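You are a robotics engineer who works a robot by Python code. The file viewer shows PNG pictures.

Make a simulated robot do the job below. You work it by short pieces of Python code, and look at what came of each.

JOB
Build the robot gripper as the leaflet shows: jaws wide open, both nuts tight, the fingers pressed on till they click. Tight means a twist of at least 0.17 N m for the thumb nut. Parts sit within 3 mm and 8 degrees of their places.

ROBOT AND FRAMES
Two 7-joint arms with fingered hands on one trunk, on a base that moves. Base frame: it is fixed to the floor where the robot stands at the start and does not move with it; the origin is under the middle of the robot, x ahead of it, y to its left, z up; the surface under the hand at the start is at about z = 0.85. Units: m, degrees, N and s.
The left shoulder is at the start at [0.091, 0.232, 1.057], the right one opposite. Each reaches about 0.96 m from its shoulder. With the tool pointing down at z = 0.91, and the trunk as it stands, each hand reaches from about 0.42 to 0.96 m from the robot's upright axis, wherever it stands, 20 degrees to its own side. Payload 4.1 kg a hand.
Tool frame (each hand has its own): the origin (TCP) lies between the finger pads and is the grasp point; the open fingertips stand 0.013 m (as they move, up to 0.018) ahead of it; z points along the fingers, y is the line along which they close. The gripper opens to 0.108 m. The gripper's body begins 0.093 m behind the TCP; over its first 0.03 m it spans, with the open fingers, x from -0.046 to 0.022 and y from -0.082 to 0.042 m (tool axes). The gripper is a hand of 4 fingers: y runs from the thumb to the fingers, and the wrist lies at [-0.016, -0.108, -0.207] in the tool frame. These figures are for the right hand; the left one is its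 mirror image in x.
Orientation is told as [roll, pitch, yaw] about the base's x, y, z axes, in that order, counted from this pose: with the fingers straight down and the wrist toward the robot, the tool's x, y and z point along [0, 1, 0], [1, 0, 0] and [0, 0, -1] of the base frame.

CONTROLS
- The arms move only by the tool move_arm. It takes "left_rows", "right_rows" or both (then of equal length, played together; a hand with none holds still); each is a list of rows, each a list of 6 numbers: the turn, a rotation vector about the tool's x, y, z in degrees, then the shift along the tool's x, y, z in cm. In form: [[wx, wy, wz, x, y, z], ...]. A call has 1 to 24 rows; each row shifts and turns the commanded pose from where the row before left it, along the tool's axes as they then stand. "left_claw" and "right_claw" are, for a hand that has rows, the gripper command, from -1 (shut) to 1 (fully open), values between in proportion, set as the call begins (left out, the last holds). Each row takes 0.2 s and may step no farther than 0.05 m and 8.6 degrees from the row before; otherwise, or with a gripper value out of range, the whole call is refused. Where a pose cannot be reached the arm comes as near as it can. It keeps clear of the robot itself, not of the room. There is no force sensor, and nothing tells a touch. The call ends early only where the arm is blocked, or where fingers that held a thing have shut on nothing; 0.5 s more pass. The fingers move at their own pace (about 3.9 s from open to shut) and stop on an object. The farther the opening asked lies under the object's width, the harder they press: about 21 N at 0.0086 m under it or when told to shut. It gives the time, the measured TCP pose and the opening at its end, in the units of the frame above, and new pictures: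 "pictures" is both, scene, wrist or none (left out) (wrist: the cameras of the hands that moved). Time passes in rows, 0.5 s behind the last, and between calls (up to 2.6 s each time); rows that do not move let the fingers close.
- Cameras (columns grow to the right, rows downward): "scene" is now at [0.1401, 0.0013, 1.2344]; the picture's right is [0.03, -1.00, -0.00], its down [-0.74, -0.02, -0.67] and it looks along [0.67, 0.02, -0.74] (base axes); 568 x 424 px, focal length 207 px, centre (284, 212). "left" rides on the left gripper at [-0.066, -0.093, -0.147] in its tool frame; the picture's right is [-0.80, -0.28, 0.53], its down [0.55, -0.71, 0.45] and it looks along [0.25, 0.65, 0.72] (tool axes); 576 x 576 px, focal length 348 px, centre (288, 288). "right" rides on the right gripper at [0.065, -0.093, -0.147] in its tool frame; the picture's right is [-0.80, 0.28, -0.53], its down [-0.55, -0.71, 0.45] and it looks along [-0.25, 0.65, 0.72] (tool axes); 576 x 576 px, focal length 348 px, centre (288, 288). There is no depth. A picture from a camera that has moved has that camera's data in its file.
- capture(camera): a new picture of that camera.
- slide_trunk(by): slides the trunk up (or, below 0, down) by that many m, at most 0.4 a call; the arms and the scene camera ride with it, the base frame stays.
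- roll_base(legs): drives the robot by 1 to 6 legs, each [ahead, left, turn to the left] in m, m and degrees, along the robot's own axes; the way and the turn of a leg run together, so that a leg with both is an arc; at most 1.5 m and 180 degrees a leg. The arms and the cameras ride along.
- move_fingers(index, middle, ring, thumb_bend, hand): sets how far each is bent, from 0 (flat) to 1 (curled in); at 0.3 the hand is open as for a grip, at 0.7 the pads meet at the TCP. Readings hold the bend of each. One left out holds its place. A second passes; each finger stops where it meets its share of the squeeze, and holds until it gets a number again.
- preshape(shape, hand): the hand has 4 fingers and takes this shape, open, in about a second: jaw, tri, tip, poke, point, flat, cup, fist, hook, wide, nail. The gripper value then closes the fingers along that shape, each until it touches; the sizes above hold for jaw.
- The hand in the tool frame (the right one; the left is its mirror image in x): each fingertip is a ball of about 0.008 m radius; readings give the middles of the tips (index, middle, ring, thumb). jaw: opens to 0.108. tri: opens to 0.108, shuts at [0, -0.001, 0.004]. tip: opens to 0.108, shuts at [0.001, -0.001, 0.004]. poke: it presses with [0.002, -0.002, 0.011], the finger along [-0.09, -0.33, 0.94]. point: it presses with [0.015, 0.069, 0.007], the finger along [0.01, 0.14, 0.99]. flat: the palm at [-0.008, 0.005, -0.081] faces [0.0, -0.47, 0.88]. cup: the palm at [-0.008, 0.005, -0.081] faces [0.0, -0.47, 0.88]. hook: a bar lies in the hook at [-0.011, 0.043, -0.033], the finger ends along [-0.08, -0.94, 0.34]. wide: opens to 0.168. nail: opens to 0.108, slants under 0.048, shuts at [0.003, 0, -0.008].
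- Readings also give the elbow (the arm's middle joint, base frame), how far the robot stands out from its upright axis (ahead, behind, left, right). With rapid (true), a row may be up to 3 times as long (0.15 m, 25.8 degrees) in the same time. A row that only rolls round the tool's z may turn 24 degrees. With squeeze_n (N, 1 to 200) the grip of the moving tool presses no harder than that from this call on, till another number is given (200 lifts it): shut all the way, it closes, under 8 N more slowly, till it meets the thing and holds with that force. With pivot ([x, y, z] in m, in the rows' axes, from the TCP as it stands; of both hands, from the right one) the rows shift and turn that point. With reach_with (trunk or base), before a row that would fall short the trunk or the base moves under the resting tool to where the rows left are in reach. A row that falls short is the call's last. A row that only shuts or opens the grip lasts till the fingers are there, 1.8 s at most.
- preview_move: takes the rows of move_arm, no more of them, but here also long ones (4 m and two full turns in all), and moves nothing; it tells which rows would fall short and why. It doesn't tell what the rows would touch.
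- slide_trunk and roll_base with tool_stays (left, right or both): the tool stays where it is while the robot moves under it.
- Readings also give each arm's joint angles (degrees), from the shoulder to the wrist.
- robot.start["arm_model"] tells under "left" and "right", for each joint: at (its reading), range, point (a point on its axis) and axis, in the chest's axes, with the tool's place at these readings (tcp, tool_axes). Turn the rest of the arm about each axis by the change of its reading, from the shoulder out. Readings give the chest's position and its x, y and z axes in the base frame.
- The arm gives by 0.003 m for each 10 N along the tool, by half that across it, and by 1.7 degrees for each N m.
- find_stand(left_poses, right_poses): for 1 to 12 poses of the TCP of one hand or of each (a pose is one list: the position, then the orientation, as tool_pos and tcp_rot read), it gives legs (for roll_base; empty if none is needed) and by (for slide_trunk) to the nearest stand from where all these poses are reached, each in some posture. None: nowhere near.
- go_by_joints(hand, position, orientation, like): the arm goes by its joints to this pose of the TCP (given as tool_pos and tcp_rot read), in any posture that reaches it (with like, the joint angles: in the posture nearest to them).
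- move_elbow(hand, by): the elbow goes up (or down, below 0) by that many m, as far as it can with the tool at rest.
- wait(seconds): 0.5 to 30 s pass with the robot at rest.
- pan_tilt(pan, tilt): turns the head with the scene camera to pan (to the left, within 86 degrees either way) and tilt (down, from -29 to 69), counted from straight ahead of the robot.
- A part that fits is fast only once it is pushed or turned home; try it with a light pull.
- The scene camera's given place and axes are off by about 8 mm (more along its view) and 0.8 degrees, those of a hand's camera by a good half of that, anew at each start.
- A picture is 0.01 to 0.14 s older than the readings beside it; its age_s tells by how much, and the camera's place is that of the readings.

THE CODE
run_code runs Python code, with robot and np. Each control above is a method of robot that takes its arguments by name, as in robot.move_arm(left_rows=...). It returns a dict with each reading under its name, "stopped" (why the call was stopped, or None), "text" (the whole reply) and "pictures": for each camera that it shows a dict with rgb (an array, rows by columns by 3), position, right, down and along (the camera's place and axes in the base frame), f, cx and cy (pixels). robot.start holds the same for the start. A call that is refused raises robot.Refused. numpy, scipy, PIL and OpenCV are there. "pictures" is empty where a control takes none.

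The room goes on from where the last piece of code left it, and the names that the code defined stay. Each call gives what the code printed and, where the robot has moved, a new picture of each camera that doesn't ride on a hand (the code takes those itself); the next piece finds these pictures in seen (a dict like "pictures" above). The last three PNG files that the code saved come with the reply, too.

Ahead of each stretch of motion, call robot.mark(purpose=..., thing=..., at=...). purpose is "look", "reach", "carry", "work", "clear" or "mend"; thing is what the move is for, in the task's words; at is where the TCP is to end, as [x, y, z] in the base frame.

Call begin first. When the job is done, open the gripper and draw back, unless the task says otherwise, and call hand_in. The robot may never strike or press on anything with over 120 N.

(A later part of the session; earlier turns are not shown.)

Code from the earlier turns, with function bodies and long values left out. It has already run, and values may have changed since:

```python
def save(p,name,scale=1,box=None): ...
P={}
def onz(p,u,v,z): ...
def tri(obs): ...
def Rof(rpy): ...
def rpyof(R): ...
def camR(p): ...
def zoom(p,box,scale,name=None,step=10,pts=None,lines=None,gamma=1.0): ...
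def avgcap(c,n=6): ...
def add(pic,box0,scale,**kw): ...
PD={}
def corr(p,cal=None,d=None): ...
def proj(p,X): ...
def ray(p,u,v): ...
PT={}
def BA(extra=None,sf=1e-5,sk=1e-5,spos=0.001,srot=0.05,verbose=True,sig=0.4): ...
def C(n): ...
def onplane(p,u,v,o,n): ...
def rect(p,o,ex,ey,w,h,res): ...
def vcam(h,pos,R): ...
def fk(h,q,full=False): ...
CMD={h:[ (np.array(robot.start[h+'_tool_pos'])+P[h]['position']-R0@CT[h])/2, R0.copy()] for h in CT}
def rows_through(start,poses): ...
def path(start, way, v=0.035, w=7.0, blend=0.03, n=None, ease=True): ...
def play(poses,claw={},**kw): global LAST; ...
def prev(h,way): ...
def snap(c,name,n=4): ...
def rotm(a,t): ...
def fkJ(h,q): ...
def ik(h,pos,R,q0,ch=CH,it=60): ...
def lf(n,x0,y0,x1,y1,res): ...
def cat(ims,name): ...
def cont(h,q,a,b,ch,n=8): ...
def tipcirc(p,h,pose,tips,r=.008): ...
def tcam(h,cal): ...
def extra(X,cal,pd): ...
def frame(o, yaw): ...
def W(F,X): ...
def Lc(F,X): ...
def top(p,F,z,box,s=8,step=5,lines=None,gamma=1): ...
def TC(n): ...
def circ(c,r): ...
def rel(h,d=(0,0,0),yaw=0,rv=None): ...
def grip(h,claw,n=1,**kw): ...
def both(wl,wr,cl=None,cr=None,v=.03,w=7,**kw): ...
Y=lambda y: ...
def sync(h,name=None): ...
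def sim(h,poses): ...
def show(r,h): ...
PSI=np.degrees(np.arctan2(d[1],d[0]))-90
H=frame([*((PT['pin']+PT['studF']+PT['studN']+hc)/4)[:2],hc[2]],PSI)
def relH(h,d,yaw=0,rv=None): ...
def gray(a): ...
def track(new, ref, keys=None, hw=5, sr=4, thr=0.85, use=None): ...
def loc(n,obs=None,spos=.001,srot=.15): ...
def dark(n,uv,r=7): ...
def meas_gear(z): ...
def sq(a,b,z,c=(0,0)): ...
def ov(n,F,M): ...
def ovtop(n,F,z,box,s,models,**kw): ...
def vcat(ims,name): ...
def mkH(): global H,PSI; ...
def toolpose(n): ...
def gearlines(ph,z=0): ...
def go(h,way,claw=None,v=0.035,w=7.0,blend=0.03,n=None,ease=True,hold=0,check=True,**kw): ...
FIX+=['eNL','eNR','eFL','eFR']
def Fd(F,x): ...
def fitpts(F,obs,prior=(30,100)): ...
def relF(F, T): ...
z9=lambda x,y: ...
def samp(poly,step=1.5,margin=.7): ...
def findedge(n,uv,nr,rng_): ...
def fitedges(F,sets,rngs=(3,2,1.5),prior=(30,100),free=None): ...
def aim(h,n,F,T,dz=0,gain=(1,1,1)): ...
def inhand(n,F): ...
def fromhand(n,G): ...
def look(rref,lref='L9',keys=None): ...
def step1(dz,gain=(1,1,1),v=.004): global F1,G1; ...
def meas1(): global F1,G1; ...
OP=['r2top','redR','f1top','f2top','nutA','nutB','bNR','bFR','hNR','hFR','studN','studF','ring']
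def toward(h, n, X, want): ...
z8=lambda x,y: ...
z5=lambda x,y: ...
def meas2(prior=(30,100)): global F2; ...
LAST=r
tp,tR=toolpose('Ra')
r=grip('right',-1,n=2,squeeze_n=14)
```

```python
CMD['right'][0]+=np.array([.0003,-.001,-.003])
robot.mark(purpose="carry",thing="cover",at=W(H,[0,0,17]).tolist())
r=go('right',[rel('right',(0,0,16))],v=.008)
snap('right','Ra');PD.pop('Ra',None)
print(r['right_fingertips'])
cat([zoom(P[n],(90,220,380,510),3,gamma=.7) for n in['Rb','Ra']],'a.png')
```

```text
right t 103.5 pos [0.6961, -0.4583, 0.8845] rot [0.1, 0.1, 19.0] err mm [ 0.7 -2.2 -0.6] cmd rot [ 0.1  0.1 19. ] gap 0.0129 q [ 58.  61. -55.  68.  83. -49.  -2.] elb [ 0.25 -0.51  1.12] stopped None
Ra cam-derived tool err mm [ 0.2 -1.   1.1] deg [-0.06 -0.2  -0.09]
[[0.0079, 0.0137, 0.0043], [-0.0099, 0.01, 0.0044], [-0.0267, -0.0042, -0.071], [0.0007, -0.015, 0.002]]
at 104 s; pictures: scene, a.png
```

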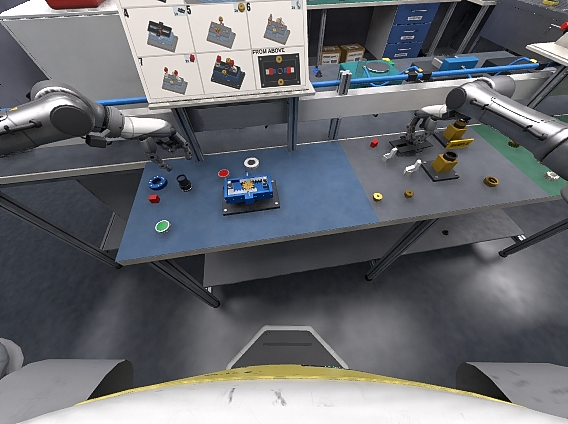

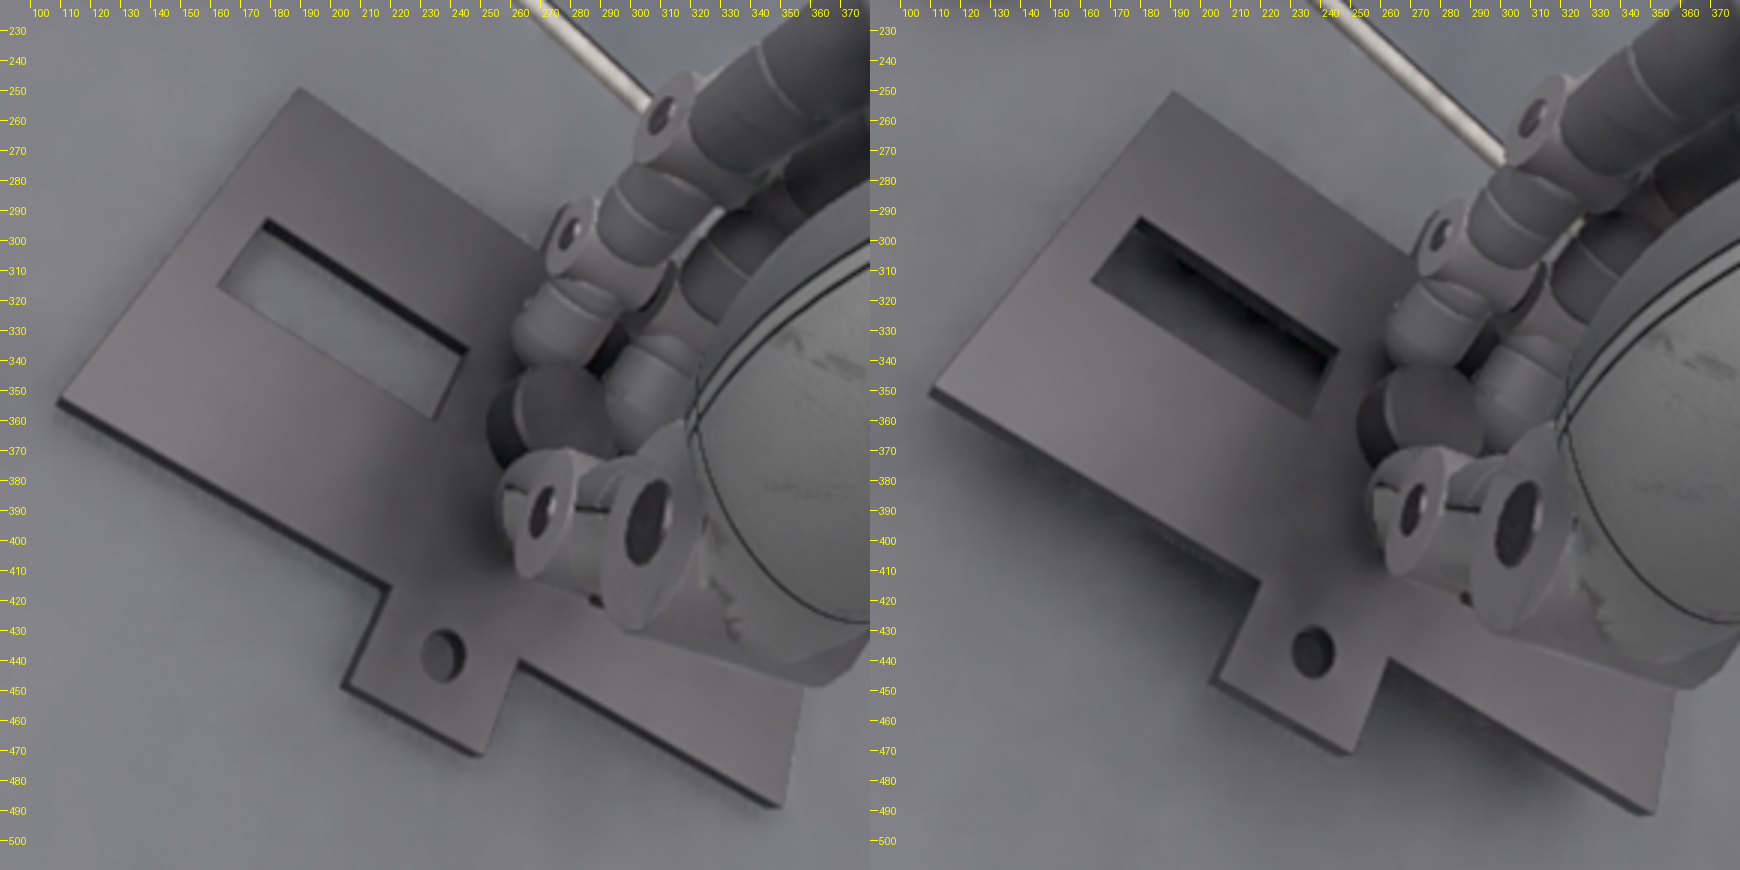

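```python
p0=CMD['right'][0]
r=go('right',[([p0[0]-.003,p0[1],.96],Y(19)),([.53,-.17,.972],Y(15)),(W(H,[0,0,60]),Y(PSI+1)),(W(H,[0,0,49]),Y(PSI+1))],v=.03,blend=.025,hold=2)
snap('left','La');snap('right','R12');loc('La',track('La','L9',['bNL','bFL','hNL','hFL','eNL','eFL']))
CO=np.array([(67.5,34.5),(11.5,34.5),(11.5,49.5),(-11.5,49.5),(-11.5,34.5),(-67.5,34.5),(-67.5,-34.5),(-11.5,-34.5),(-11.5,-49.5),(11.5,-49.5),(11.5,-34.5),(67.5,-34.5),(67.5,34.5)])
c3=lambda c,r,z:np.c_[circ(c,r),np.full(40,z)]
CM=[np.c_[CO,np.zeros(13)],sq(20.9,8,0,(-37.9,0)),sq(20.9,8,0,(37.9,0)),c3((0,40),3.3,0),c3((0,-40),3.3,0)]
FC=frame(W(H,[0,0,35.5]),PSI)
zoom(P['La'],(360,50,560,300),6,'a.png',step=10,gamma=.7,lines=ov('La',FC,CM))
zoom(P['R12'],(40,200,400,540),4,'b.png',step=20,pts=proj(C('R12'),[PT[k] for k in FIX+['redcap']]),gamma=.7)
```

```text
right t 110.7 pos [0.4515, 0.1173, 0.9596] rot [-0.1, -0.1, 10.9] err mm [-0.9  1.  -0.4] cmd rot [ 0.   0.  10.8] gap 0.0138 q [  75.   21.  -71.  117.   40. -100.   92.] elb [ 0.36 -0.26  1.1 ] stopped None
La cam-derived tool err mm [ 0.8  1.1 -0. ] deg [ 0.14 -0.16 -0.24]
R12 cam-derived tool err mm [-1.   0.3  1.1] deg [-0.19 -0.16  0.14]
La loc [-0.04 -0.04 -0.06] [-0.2 -1.1  0.1] {'hNL': 0.1, 'hFL': 0.1, 'bNL': 0.2, 'bFL': 0.1, 'eNL': 0.3}
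at 111 s; pictures: scene, a.png, b.png
```

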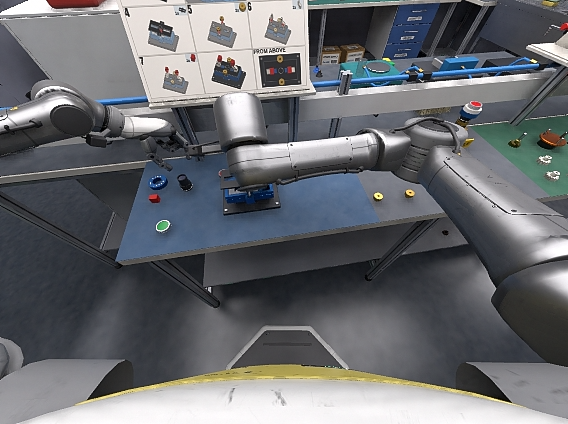

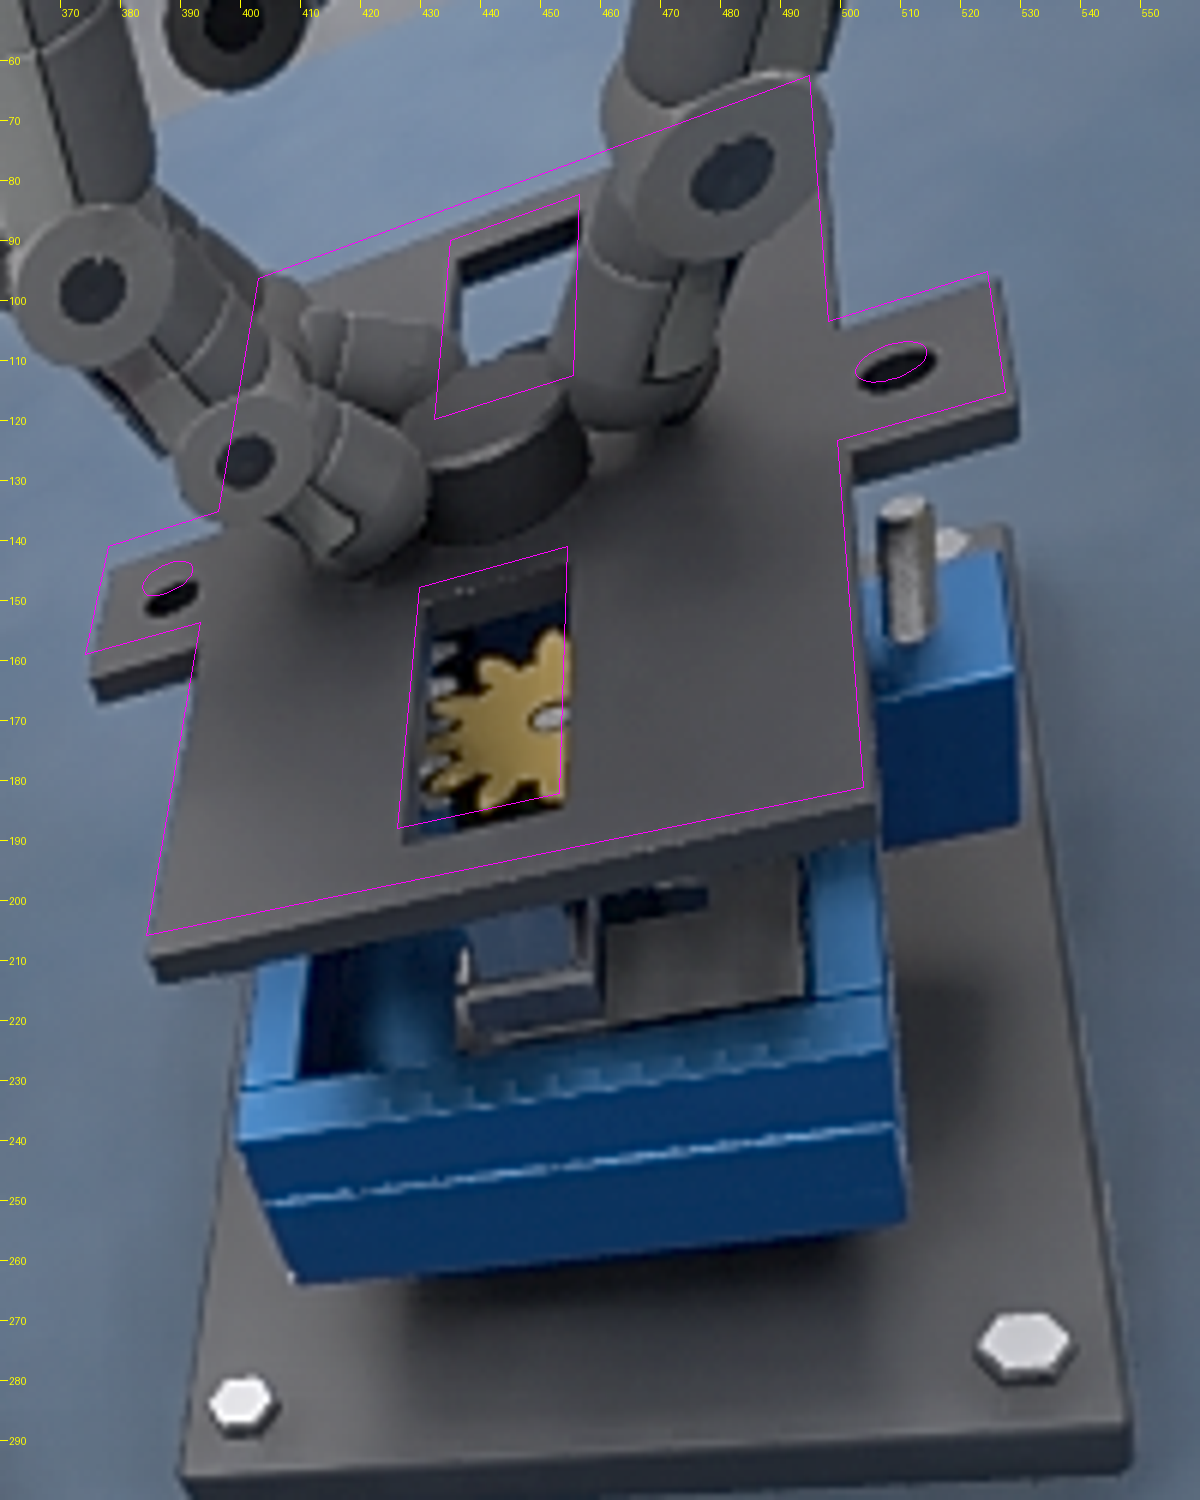

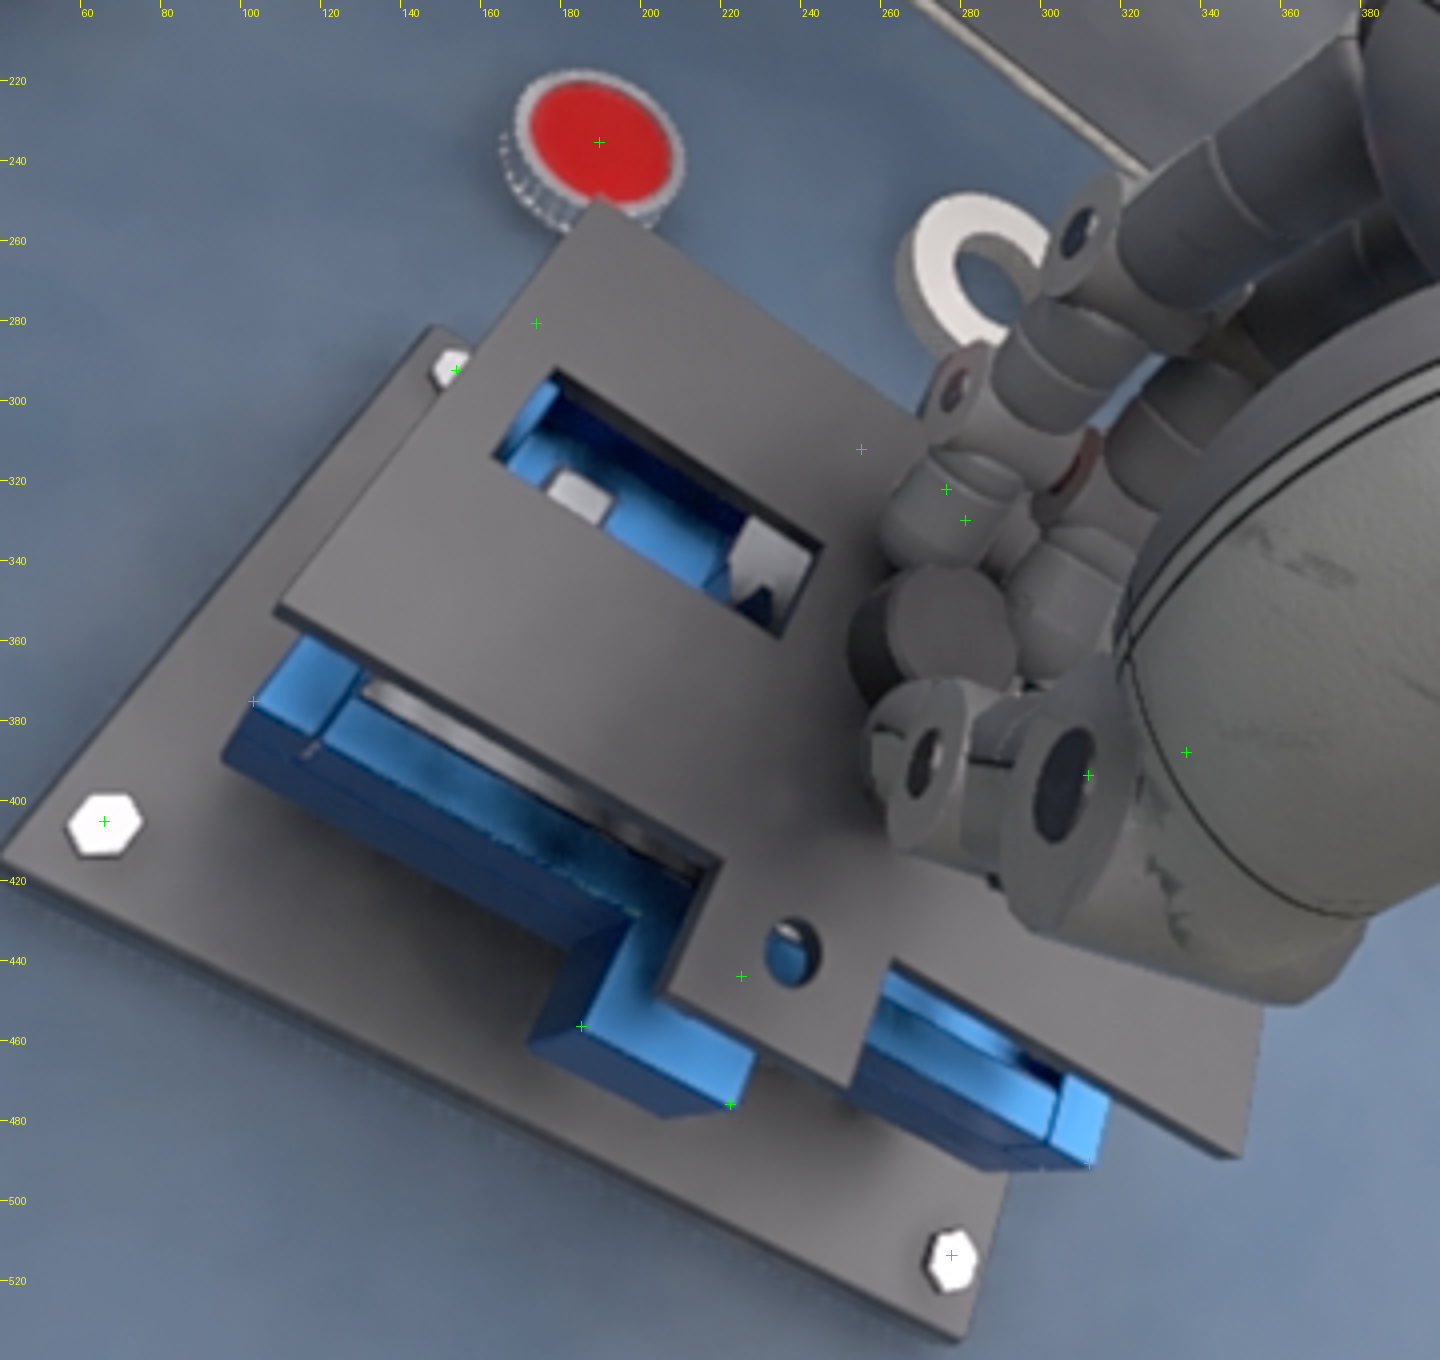

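```python
add('R12',(40,200),4,bNL=(106,824),bNR=(953,1260),hNL=(253,703),hNR=(1094,1166),eNL=(583,1027),eNR=(733,1106),redcap=(602,142))
loc('R12')
snap('left','La');loc('La',track('La','L9',['bNL','bFL','hNL','hFL','eNL','eFL','studN']))
z6=lambda x,y:(360+x/6,50+y/6);z4=lambda x,y:(40+x/4,200+y/4)
obs=[('La',(0,-40,0),z6(897,372)),('La',(0,40,0),z6(171,599)),('La',(-67.5,34.5,0),z6(150,956)),('La',(-67.5,-34.5,0),z6(874,801)),('La',(-11.5,-49.5,0),z6(1019,404)),('La',(-11.5,49.5,0),z6(88,679)),
('R12',(0,-40,0),z4(794,952)),('R12',(-67.5,34.5,0),z4(599,192)),('R12',(-67.5,-34.5,0),z4(281,602)),('R12',(67.5,-34.5,0),z4(1243,1158)),('R12',(-11.5,-49.5,0),z4(666,989)),('R12',(-11.5,-34.5,0),z4(725,861))]
TCv=frame(W(H,[0,0,4]),PSI)
FC=fitpts(FC,obs);print(relF(FC,TCv))
print(Lc(H,tri([(C('La'),*z6(897,372)),(C('R12'),*z4(794,952))])[0]))
SLc=np.vstack([samp([(-11.5,34.5,0),(-67.5,34.5,0),(-67.5,-34.5,0)]),samp([(11.5,40,0),(11.5,49.5,0),(-11.5,49.5,0),(-11.5,34.5,0)]),samp([(-11.5,-34.5,0),(-11.5,-49.5,0),(11.5,-49.5,0),(11.5,-34.5,0),(40,-34.5,0)]),samp(c3((0,40),3.3,0)[::3],margin=.3),samp(c3((0,-40),3.3,0)[::3],margin=.3)])
SRc=np.vstack([samp([(-20,34.5,0),(-67.5,34.5,0),(-67.5,-34.5,0),(-11.5,-34.5,0),(-11.5,-49.5,0),(11.5,-49.5,0),(11.5,-34.5,0),(67.5,-34.5,0),(67.5,-15,0)],3),samp(c3((0,-40),3.3,0)[::3],margin=.3)])
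FC=fitedges(FC,[('La',SLc),('R12',SRc)],rngs=(1.5,1.2));print(relF(FC,TCv),Lc(H,W(FC,[(0,-40,-4),(0,40,-4)])))
```

```text
R12 loc [0.11 0.02 0.06] [ 0.3 -0.2 -0.5] {'bNL': 0.4, 'bNR': 0.5, 'hNL': 0.3, 'hNR': 0.2, 'eNL': 0.4, 'eNR': 0.3, 'redcap': 0.3}
La cam-derived tool err mm [ 0.8  1.1 -0. ] deg [ 0.14 -0.16 -0.24]
La loc [-0.04 -0.04 -0.06] [-0.2 -1.1  0.1] {'hNL': 0.1, 'hFL': 0.1, 'bNL': 0.2, 'bFL': 0.1, 'eNL': 0.3}
res [ 0.3 -0.1  0.2 -0.5  0.  -0.2 -0.3  0.1 -0.8 -0.5  0.3 -0.9 -0.8  0.2 -0.5  1.1 -0.3 -0.2 -0.7 -0.6  0.5  0.1  0.4 -0.5]
(array([-2.7512, -0.6222, 31.1932]), array([-0.9363,  0.279 , -0.0365]))
[ -2.4001 -40.3796  35.6686]
edge fit n [214, 93] med 0.25
(array([-2.6448, -0.7705, 31.0734]), array([-1.2056,  0.0468, -0.2678])) [[ -2.8348 -40.8454  31.916 ]
 [ -2.4617  39.136   30.2326]]
at 111 s; pictures: none, as the robot has not moved
```

```python
def measC(prior=(2,5)):
    global FC
    snap('left','La');snap('right','Ra');PD.pop('Ra',None)
    loc('La',track('La','L9',['bNL','bFL','hNL','hFL','eNL','eFL']));loc('Ra',track('Ra','R12',None,sr=5),spos=.0015)
    FC=fitedges(fromhand('Ra',GC),[('La',SLc),('Ra',SRc)],rngs=(1.8,1.5,1.2),prior=prior);print(relF(FC,TCv),'in-hand change',relF(FC,fromhand('Ra',GC)));print('holes',Lc(H,W(FC,[(0,-40,-4),(0,40,-4)])))
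    cat([zoom(P['Ra'],(90,240,370,510),3,lines=ov('Ra',FC,CM),gamma=.7),zoom(P['La'],(370,80,550,250),5,lines=ov('La',FC,CM[:1]),gamma=.7)],'a.png')
GC=inhand('R12',FC)
a=aim('right','R12',FC,TCv,26);b=aim('right','R12',FC,TCv,19)
r=go('right',[a,b],v=.005,blend=.002,hold=1)
measC()
```

```text
right t 112.2 pos [0.4527, 0.1146, 0.9465] rot [-0.2, -1.3, 10.9] err mm [-0.6  0.8 -1.5] cmd rot [-0.1 -1.2 11.1] gap 0.0136 q [ 73.  21. -73. 117.  38. -99.  92.] elb [ 0.36 -0.26  1.09] stopped None
La cam-derived tool err mm [ 0.7  1.2 -0.1] deg [ 0.14 -0.16 -0.24]
Ra cam-derived tool err mm [0.7 1.4 0.8] deg [-0.19 -0.19 -0.12]
La loc [-0.03 -0.06 -0.06] [-0.1 -1.3  0. ] {'hNL': 0.1, 'hFL': 0.1, 'bNL': 0.2, 'bFL': 0.1, 'eNL': 0.3}
Ra loc [ 0.19 -0.04  0.03] [-0.7 -1.3 -0.2] {'bNL': 0.3, 'bNR': 0.4, 'hNL': 0.3, 'hNR': 0.3, 'eNL': 0.4, 'eNR': 0.3}
edge fit n [215, 88] med 0.21
(array([-0.0797,  1.2325, 18.8218]), array([ 1.278 ,  0.3065, -0.266 ])) in-hand change (array([-0.0693,  0.2879, -0.189 ]), array([1.1801, 0.2388, 0.016 ]))
holes [[ -0.289  -38.6678  17.9312]
 [  0.0872  41.3114  19.7145]]
at 112 s; pictures: scene, a.png
```

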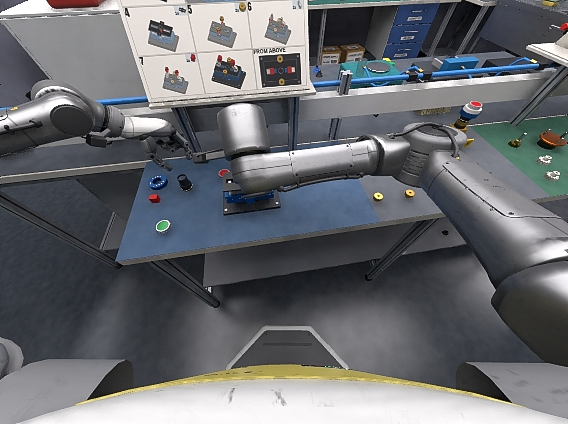

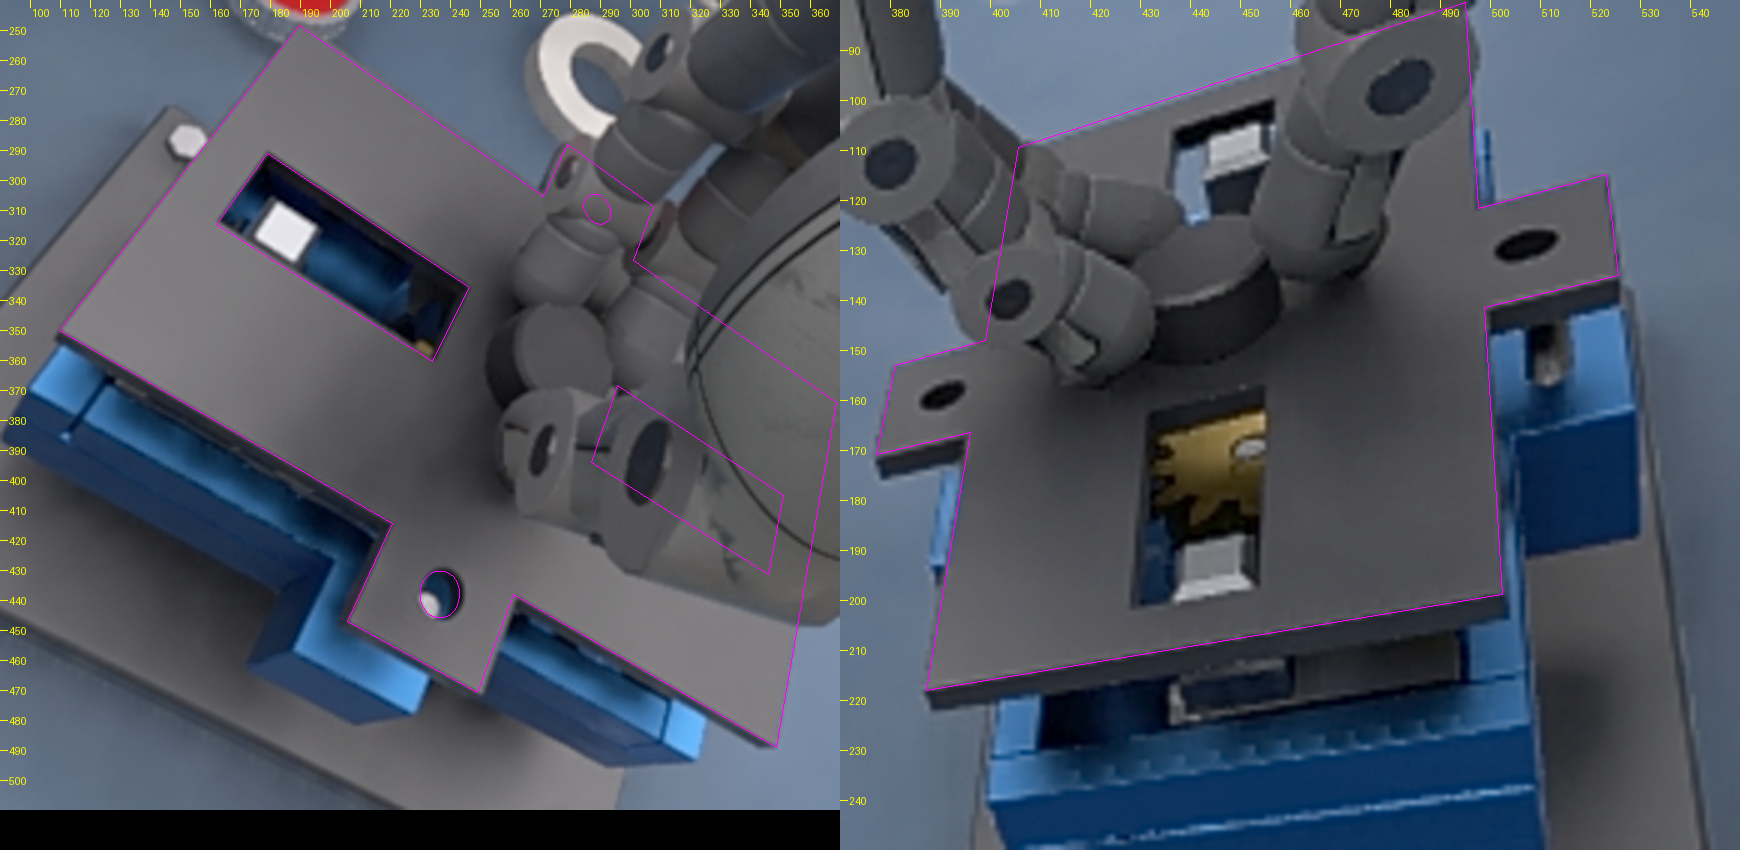

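```python
GC=inhand('Ra',FC)
r=play({'right':[relH('right',(0,-1.1,0)),relH('right',(0,-1.1,-.5)),relH('right',(0,-1.1,-2.5)),relH('right',(0,-1.1,-5)),relH('right',(0,-1.1,-7))]})
measC()
```

```text
right t 113.7 pos [0.4516, 0.1142, 0.9392] rot [-0.2, -1.3, 10.9] err mm [-0.6  0.6 -1.8] cmd rot [-0.1 -1.2 11.1] gap 0.0136 q [ 73.  21. -73. 117.  37. -98.  92.] elb [ 0.36 -0.26  1.08] stopped None
La cam-derived tool err mm [ 0.7  1.2 -0. ] deg [ 0.14 -0.16 -0.24]
Ra cam-derived tool err mm [0.5 0.8 1.3] deg [-0.25 -0.26 -0.17]
La loc [-0.07  0.02 -0.05] [ 0.2 -1.2  0.1] {'hNL': 0.2, 'hFL': 0.1, 'bNL': 0.0, 'bFL': 0.1, 'eFL': 0.2}
Ra loc [0.23 0.06 0.13] [-0.1 -0.7  0.4] {'bNL': 0.3, 'bNR': 0.3, 'hNL': 0.3, 'eNL': 0.3}
edge fit n [160, 104] med 0.23
(array([-0.2346,  0.4856, 12.9047]), array([ 2.0243, -0.08  , -0.246 ])) in-hand change (array([0.0348, 0.0875, 0.2469]), array([ 0.7715, -0.374 , -0.0376]))
holes [[ -0.3994 -39.3477  11.4942]
 [ -0.0579  40.6016  14.3203]]
at 114 s; pictures: scene, a.png
```

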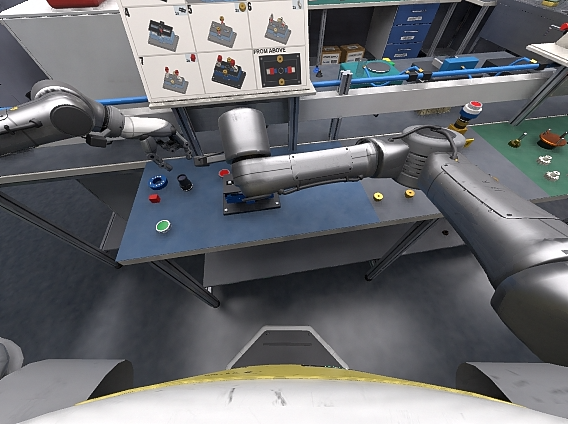

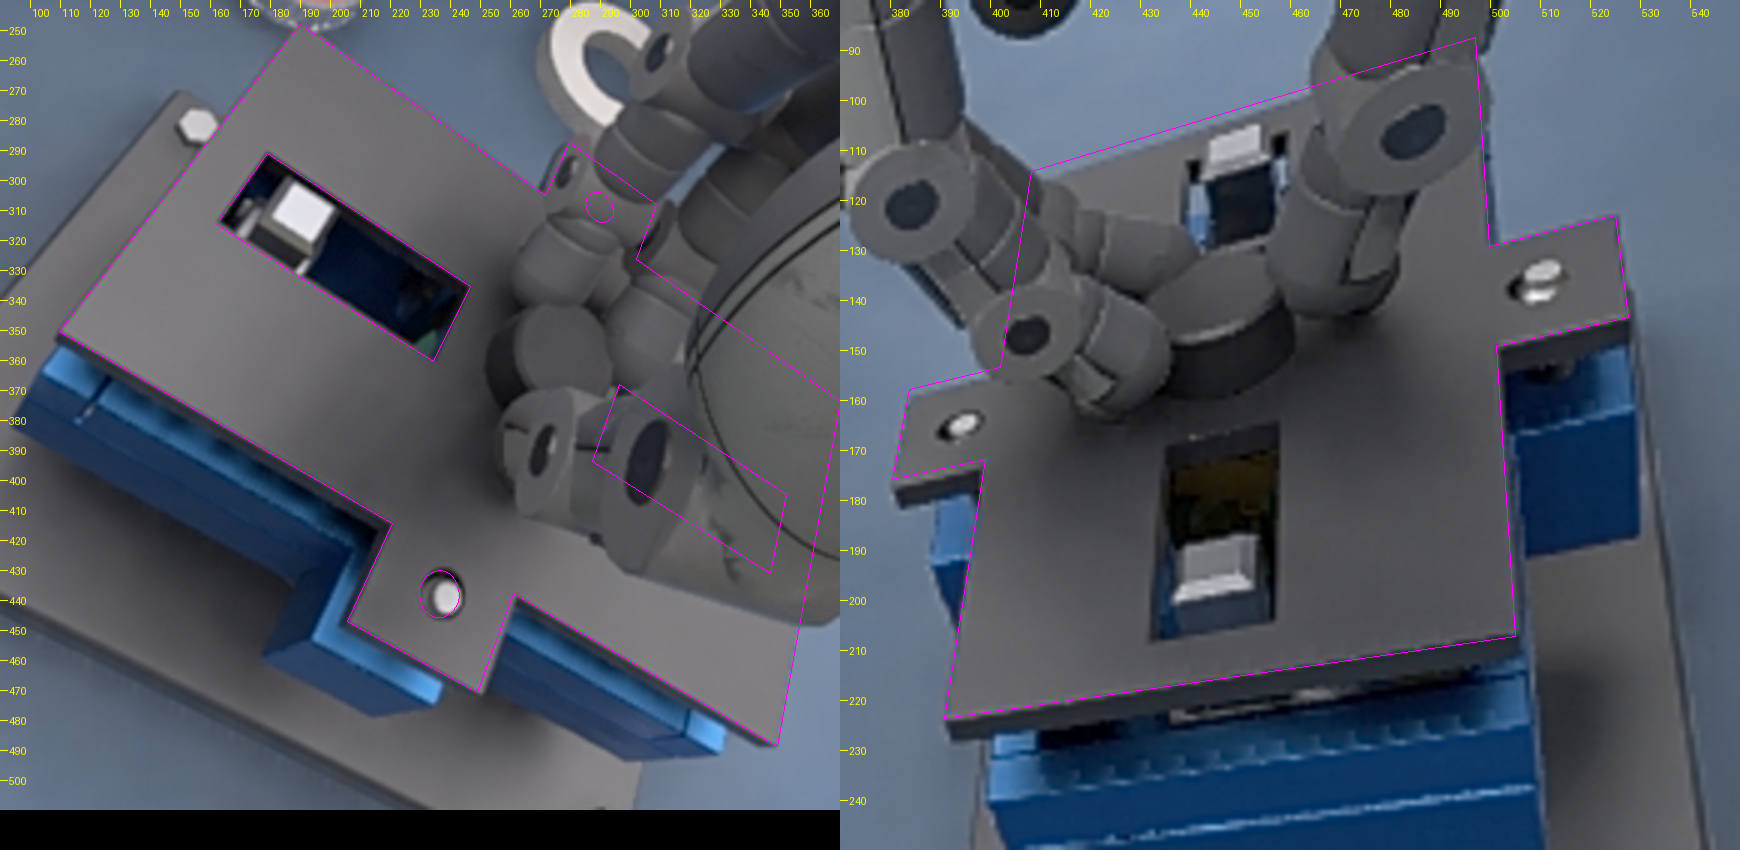

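```python
GC=inhand('Ra',FC)
r=go('right',[relH('right',(.1,0,-12.9),rv=(-1,0,0))],v=.004,ease=False)
measC()
```

```text
right t 115.0 pos [0.4528, 0.1141, 0.9279] rot [-0.2, -0.3, 10.9] err mm [ 0.6  0.6 -0.2] cmd rot [-0.  -0.2 11.1] gap 0.0137 q [ 72.  21. -74. 116.  37. -98.  92.] elb [ 0.36 -0.26  1.08] stopped None
La cam-derived tool err mm [0.6 1.  0.1] deg [ 0.16 -0.17 -0.25]
Ra cam-derived tool err mm [1.  0.  1.9] deg [-0.19 -0.02 -0.24]
La loc [-0.1  -0.   -0.03] [-0.1 -0.8  0.3] {'bNL': 0.0, 'bFL': 0.1}
Ra loc [-0.02  0.03  0.16] [-1.2  0.4  0.3] {'bNL': 0.1, 'bNR': 0.1}
edge fit n [185, 103] med 0.25
(array([ 0.1291, -0.3229,  1.9057]), array([ 0.999 , -0.998 , -0.2518])) in-hand change (array([ 0.1696, -0.0275,  1.0811]), array([ 0.2121, -0.7662,  0.0379]))
holes [[  0.0293 -40.2468   1.2081]
 [  0.3686  39.7402   2.6058]]
at 115 s; pictures: scene, a.png
```

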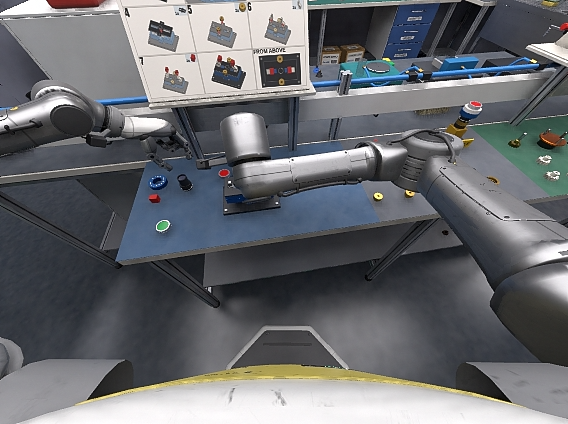

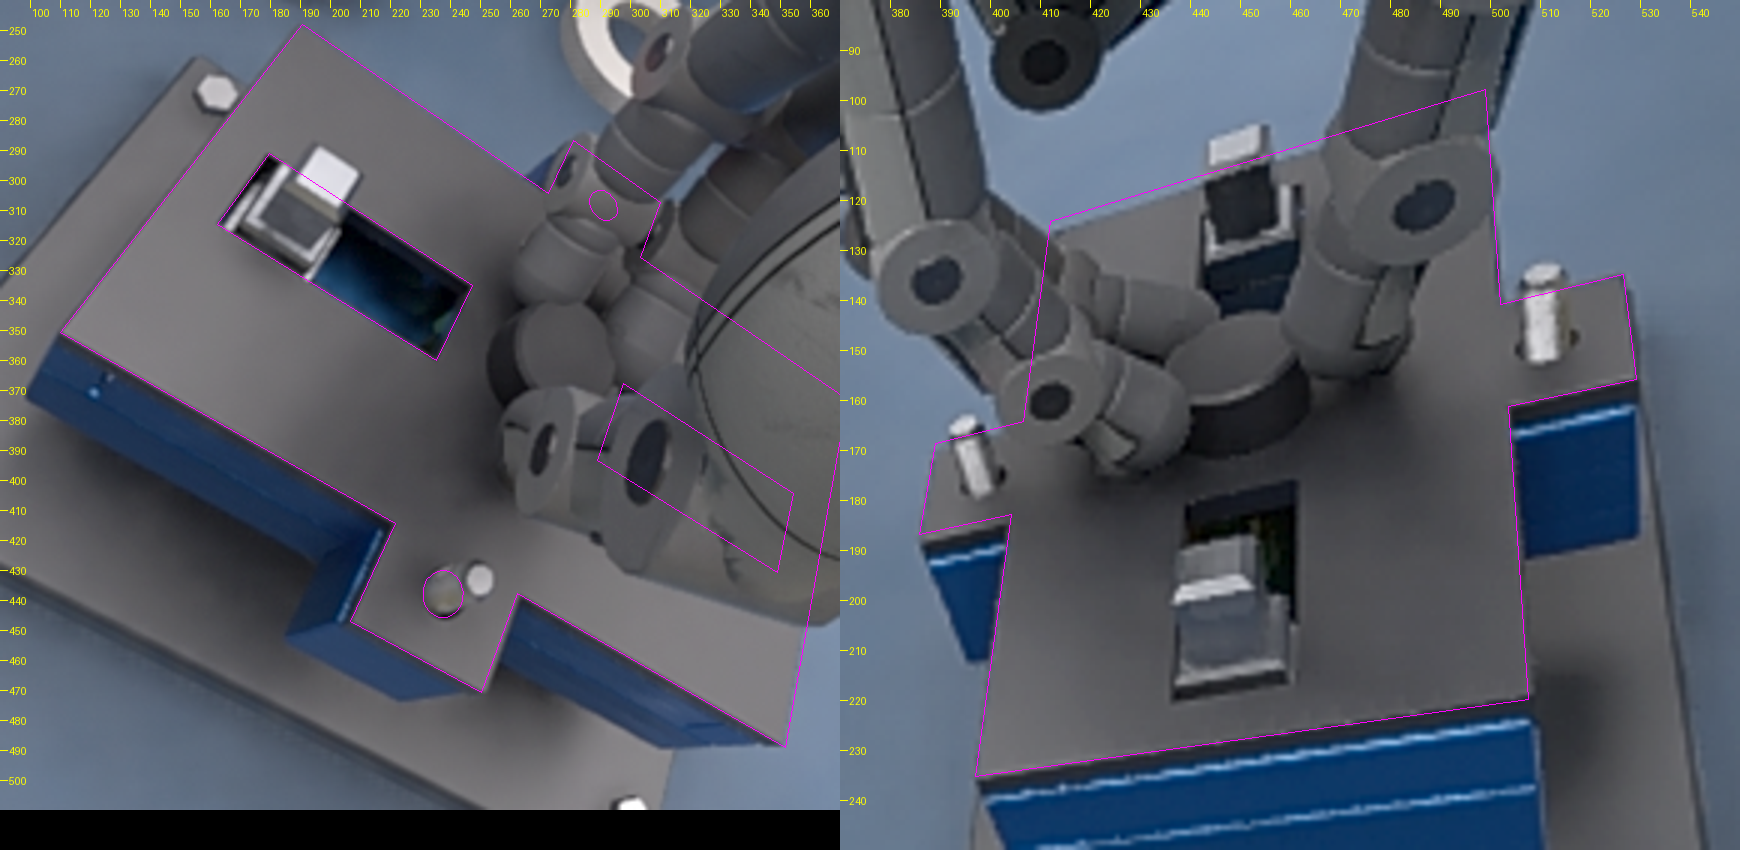

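```python
r=go('right',[relH('right',(0,0,-1.2))])
robot.mark(purpose="clear",thing="cover",at=(CMD['right'][0]+[0,0,.03]).tolist())
r=grip('right',-.52)
robot.mark(purpose="reach",thing="thumb nut",at=[*PT['nutA'][:2],.868])
nA=PT['nutA']
r=go('right',[rel('right',(0,0,24))],v=.015,check=False,ease=False)
r=go('right',[rel('right',(0,-10,12)),([.45,-.10,.96],Y(55)),([*nA[:2],.925],Y(100)),([*nA[:2],.895],Y(100))],v=.035,w=8,blend=.025,claw=-.25,hold=1)
snap('right','R13');snap('left','L10');loc('L10',track('L10','L9',['bNL','bFL','studN','studF','ring'],thr=.7))
zoom(P['R13'],(0,0,576,576),2,'a.png',step=20,pts=proj(C('R13'),[PT[k] for k in OP]),gamma=.7)
zoom(P['L10'],(360,80,560,300),6,'b.png',step=10,gamma=.7,lines=ov('L10',TCv,CM[:1]))
```

```text
right t 115.7 pos [0.453, 0.1143, 0.928] rot [-0.1, -0.4, 11.0] err mm [0.8 0.8 1.1] cmd rot [-0.  -0.2 11.1] gap 0.0126 q [ 72.  21. -74. 116.  36. -97.  92.] elb [ 0.36 -0.26  1.08] stopped None
right t 117.2 pos [0.4518, 0.1127, 0.9286] rot [-0.1, -0.1, 10.9] err mm [-0.4 -0.8  1.7] cmd rot [-0.  -0.2 11.1] gap 0.0326 q [ 72.  21. -74. 116.  37. -97.  92.] elb [ 0.36 -0.26  1.08] stopped None
tips [[9.2, 23.9, 4.1], [-8.8, 21.0, 4.1], [-27.1, -7.2, -61.1], [-1.2, -22.5, 2.1]] [0.58, 0.6, 0.95, 0.58]
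right t 118.2 pos [0.451, 0.1149, 0.9506] rot [-0.1, -0.3, 11.0] err mm [-1.2  1.4 -0.3] cmd rot [-0.  -0.2 11.1] gap 0.0231 q [ 74.  21. -72. 117.  39. -99.  92.] elb [ 0.36 -0.26  1.1 ] stopped None
right t 121.6 pos [0.4455, -0.2711, 0.8938] rot [-0.1, -0.3, 100.0] err mm [-0.7 -0.1 -1.2] cmd rot [  0.   0. 100.] gap 0.0381 q [ 56.  74. -58. 110. 117. -64. -60.] elb [ 0.19 -0.56  1.16] stopped None
R13 cam-derived tool err mm [-1.1 -0.9  0.3] deg [ 0.25 -0.19 -0.09]
L10 cam-derived tool err mm [ 1.2 -1.2  0.4] deg [ 0.11 -0.18 -0.3 ]
L10 loc [0.01 0.12 0.01] [-0.3  0.3  0.1] {'studF': 0.4, 'studN': 0.1, 'bNL': 0.1, 'bFL': 0.1, 'ring': 0.2}
at 122 s; pictures: scene, a.png, b.png
```

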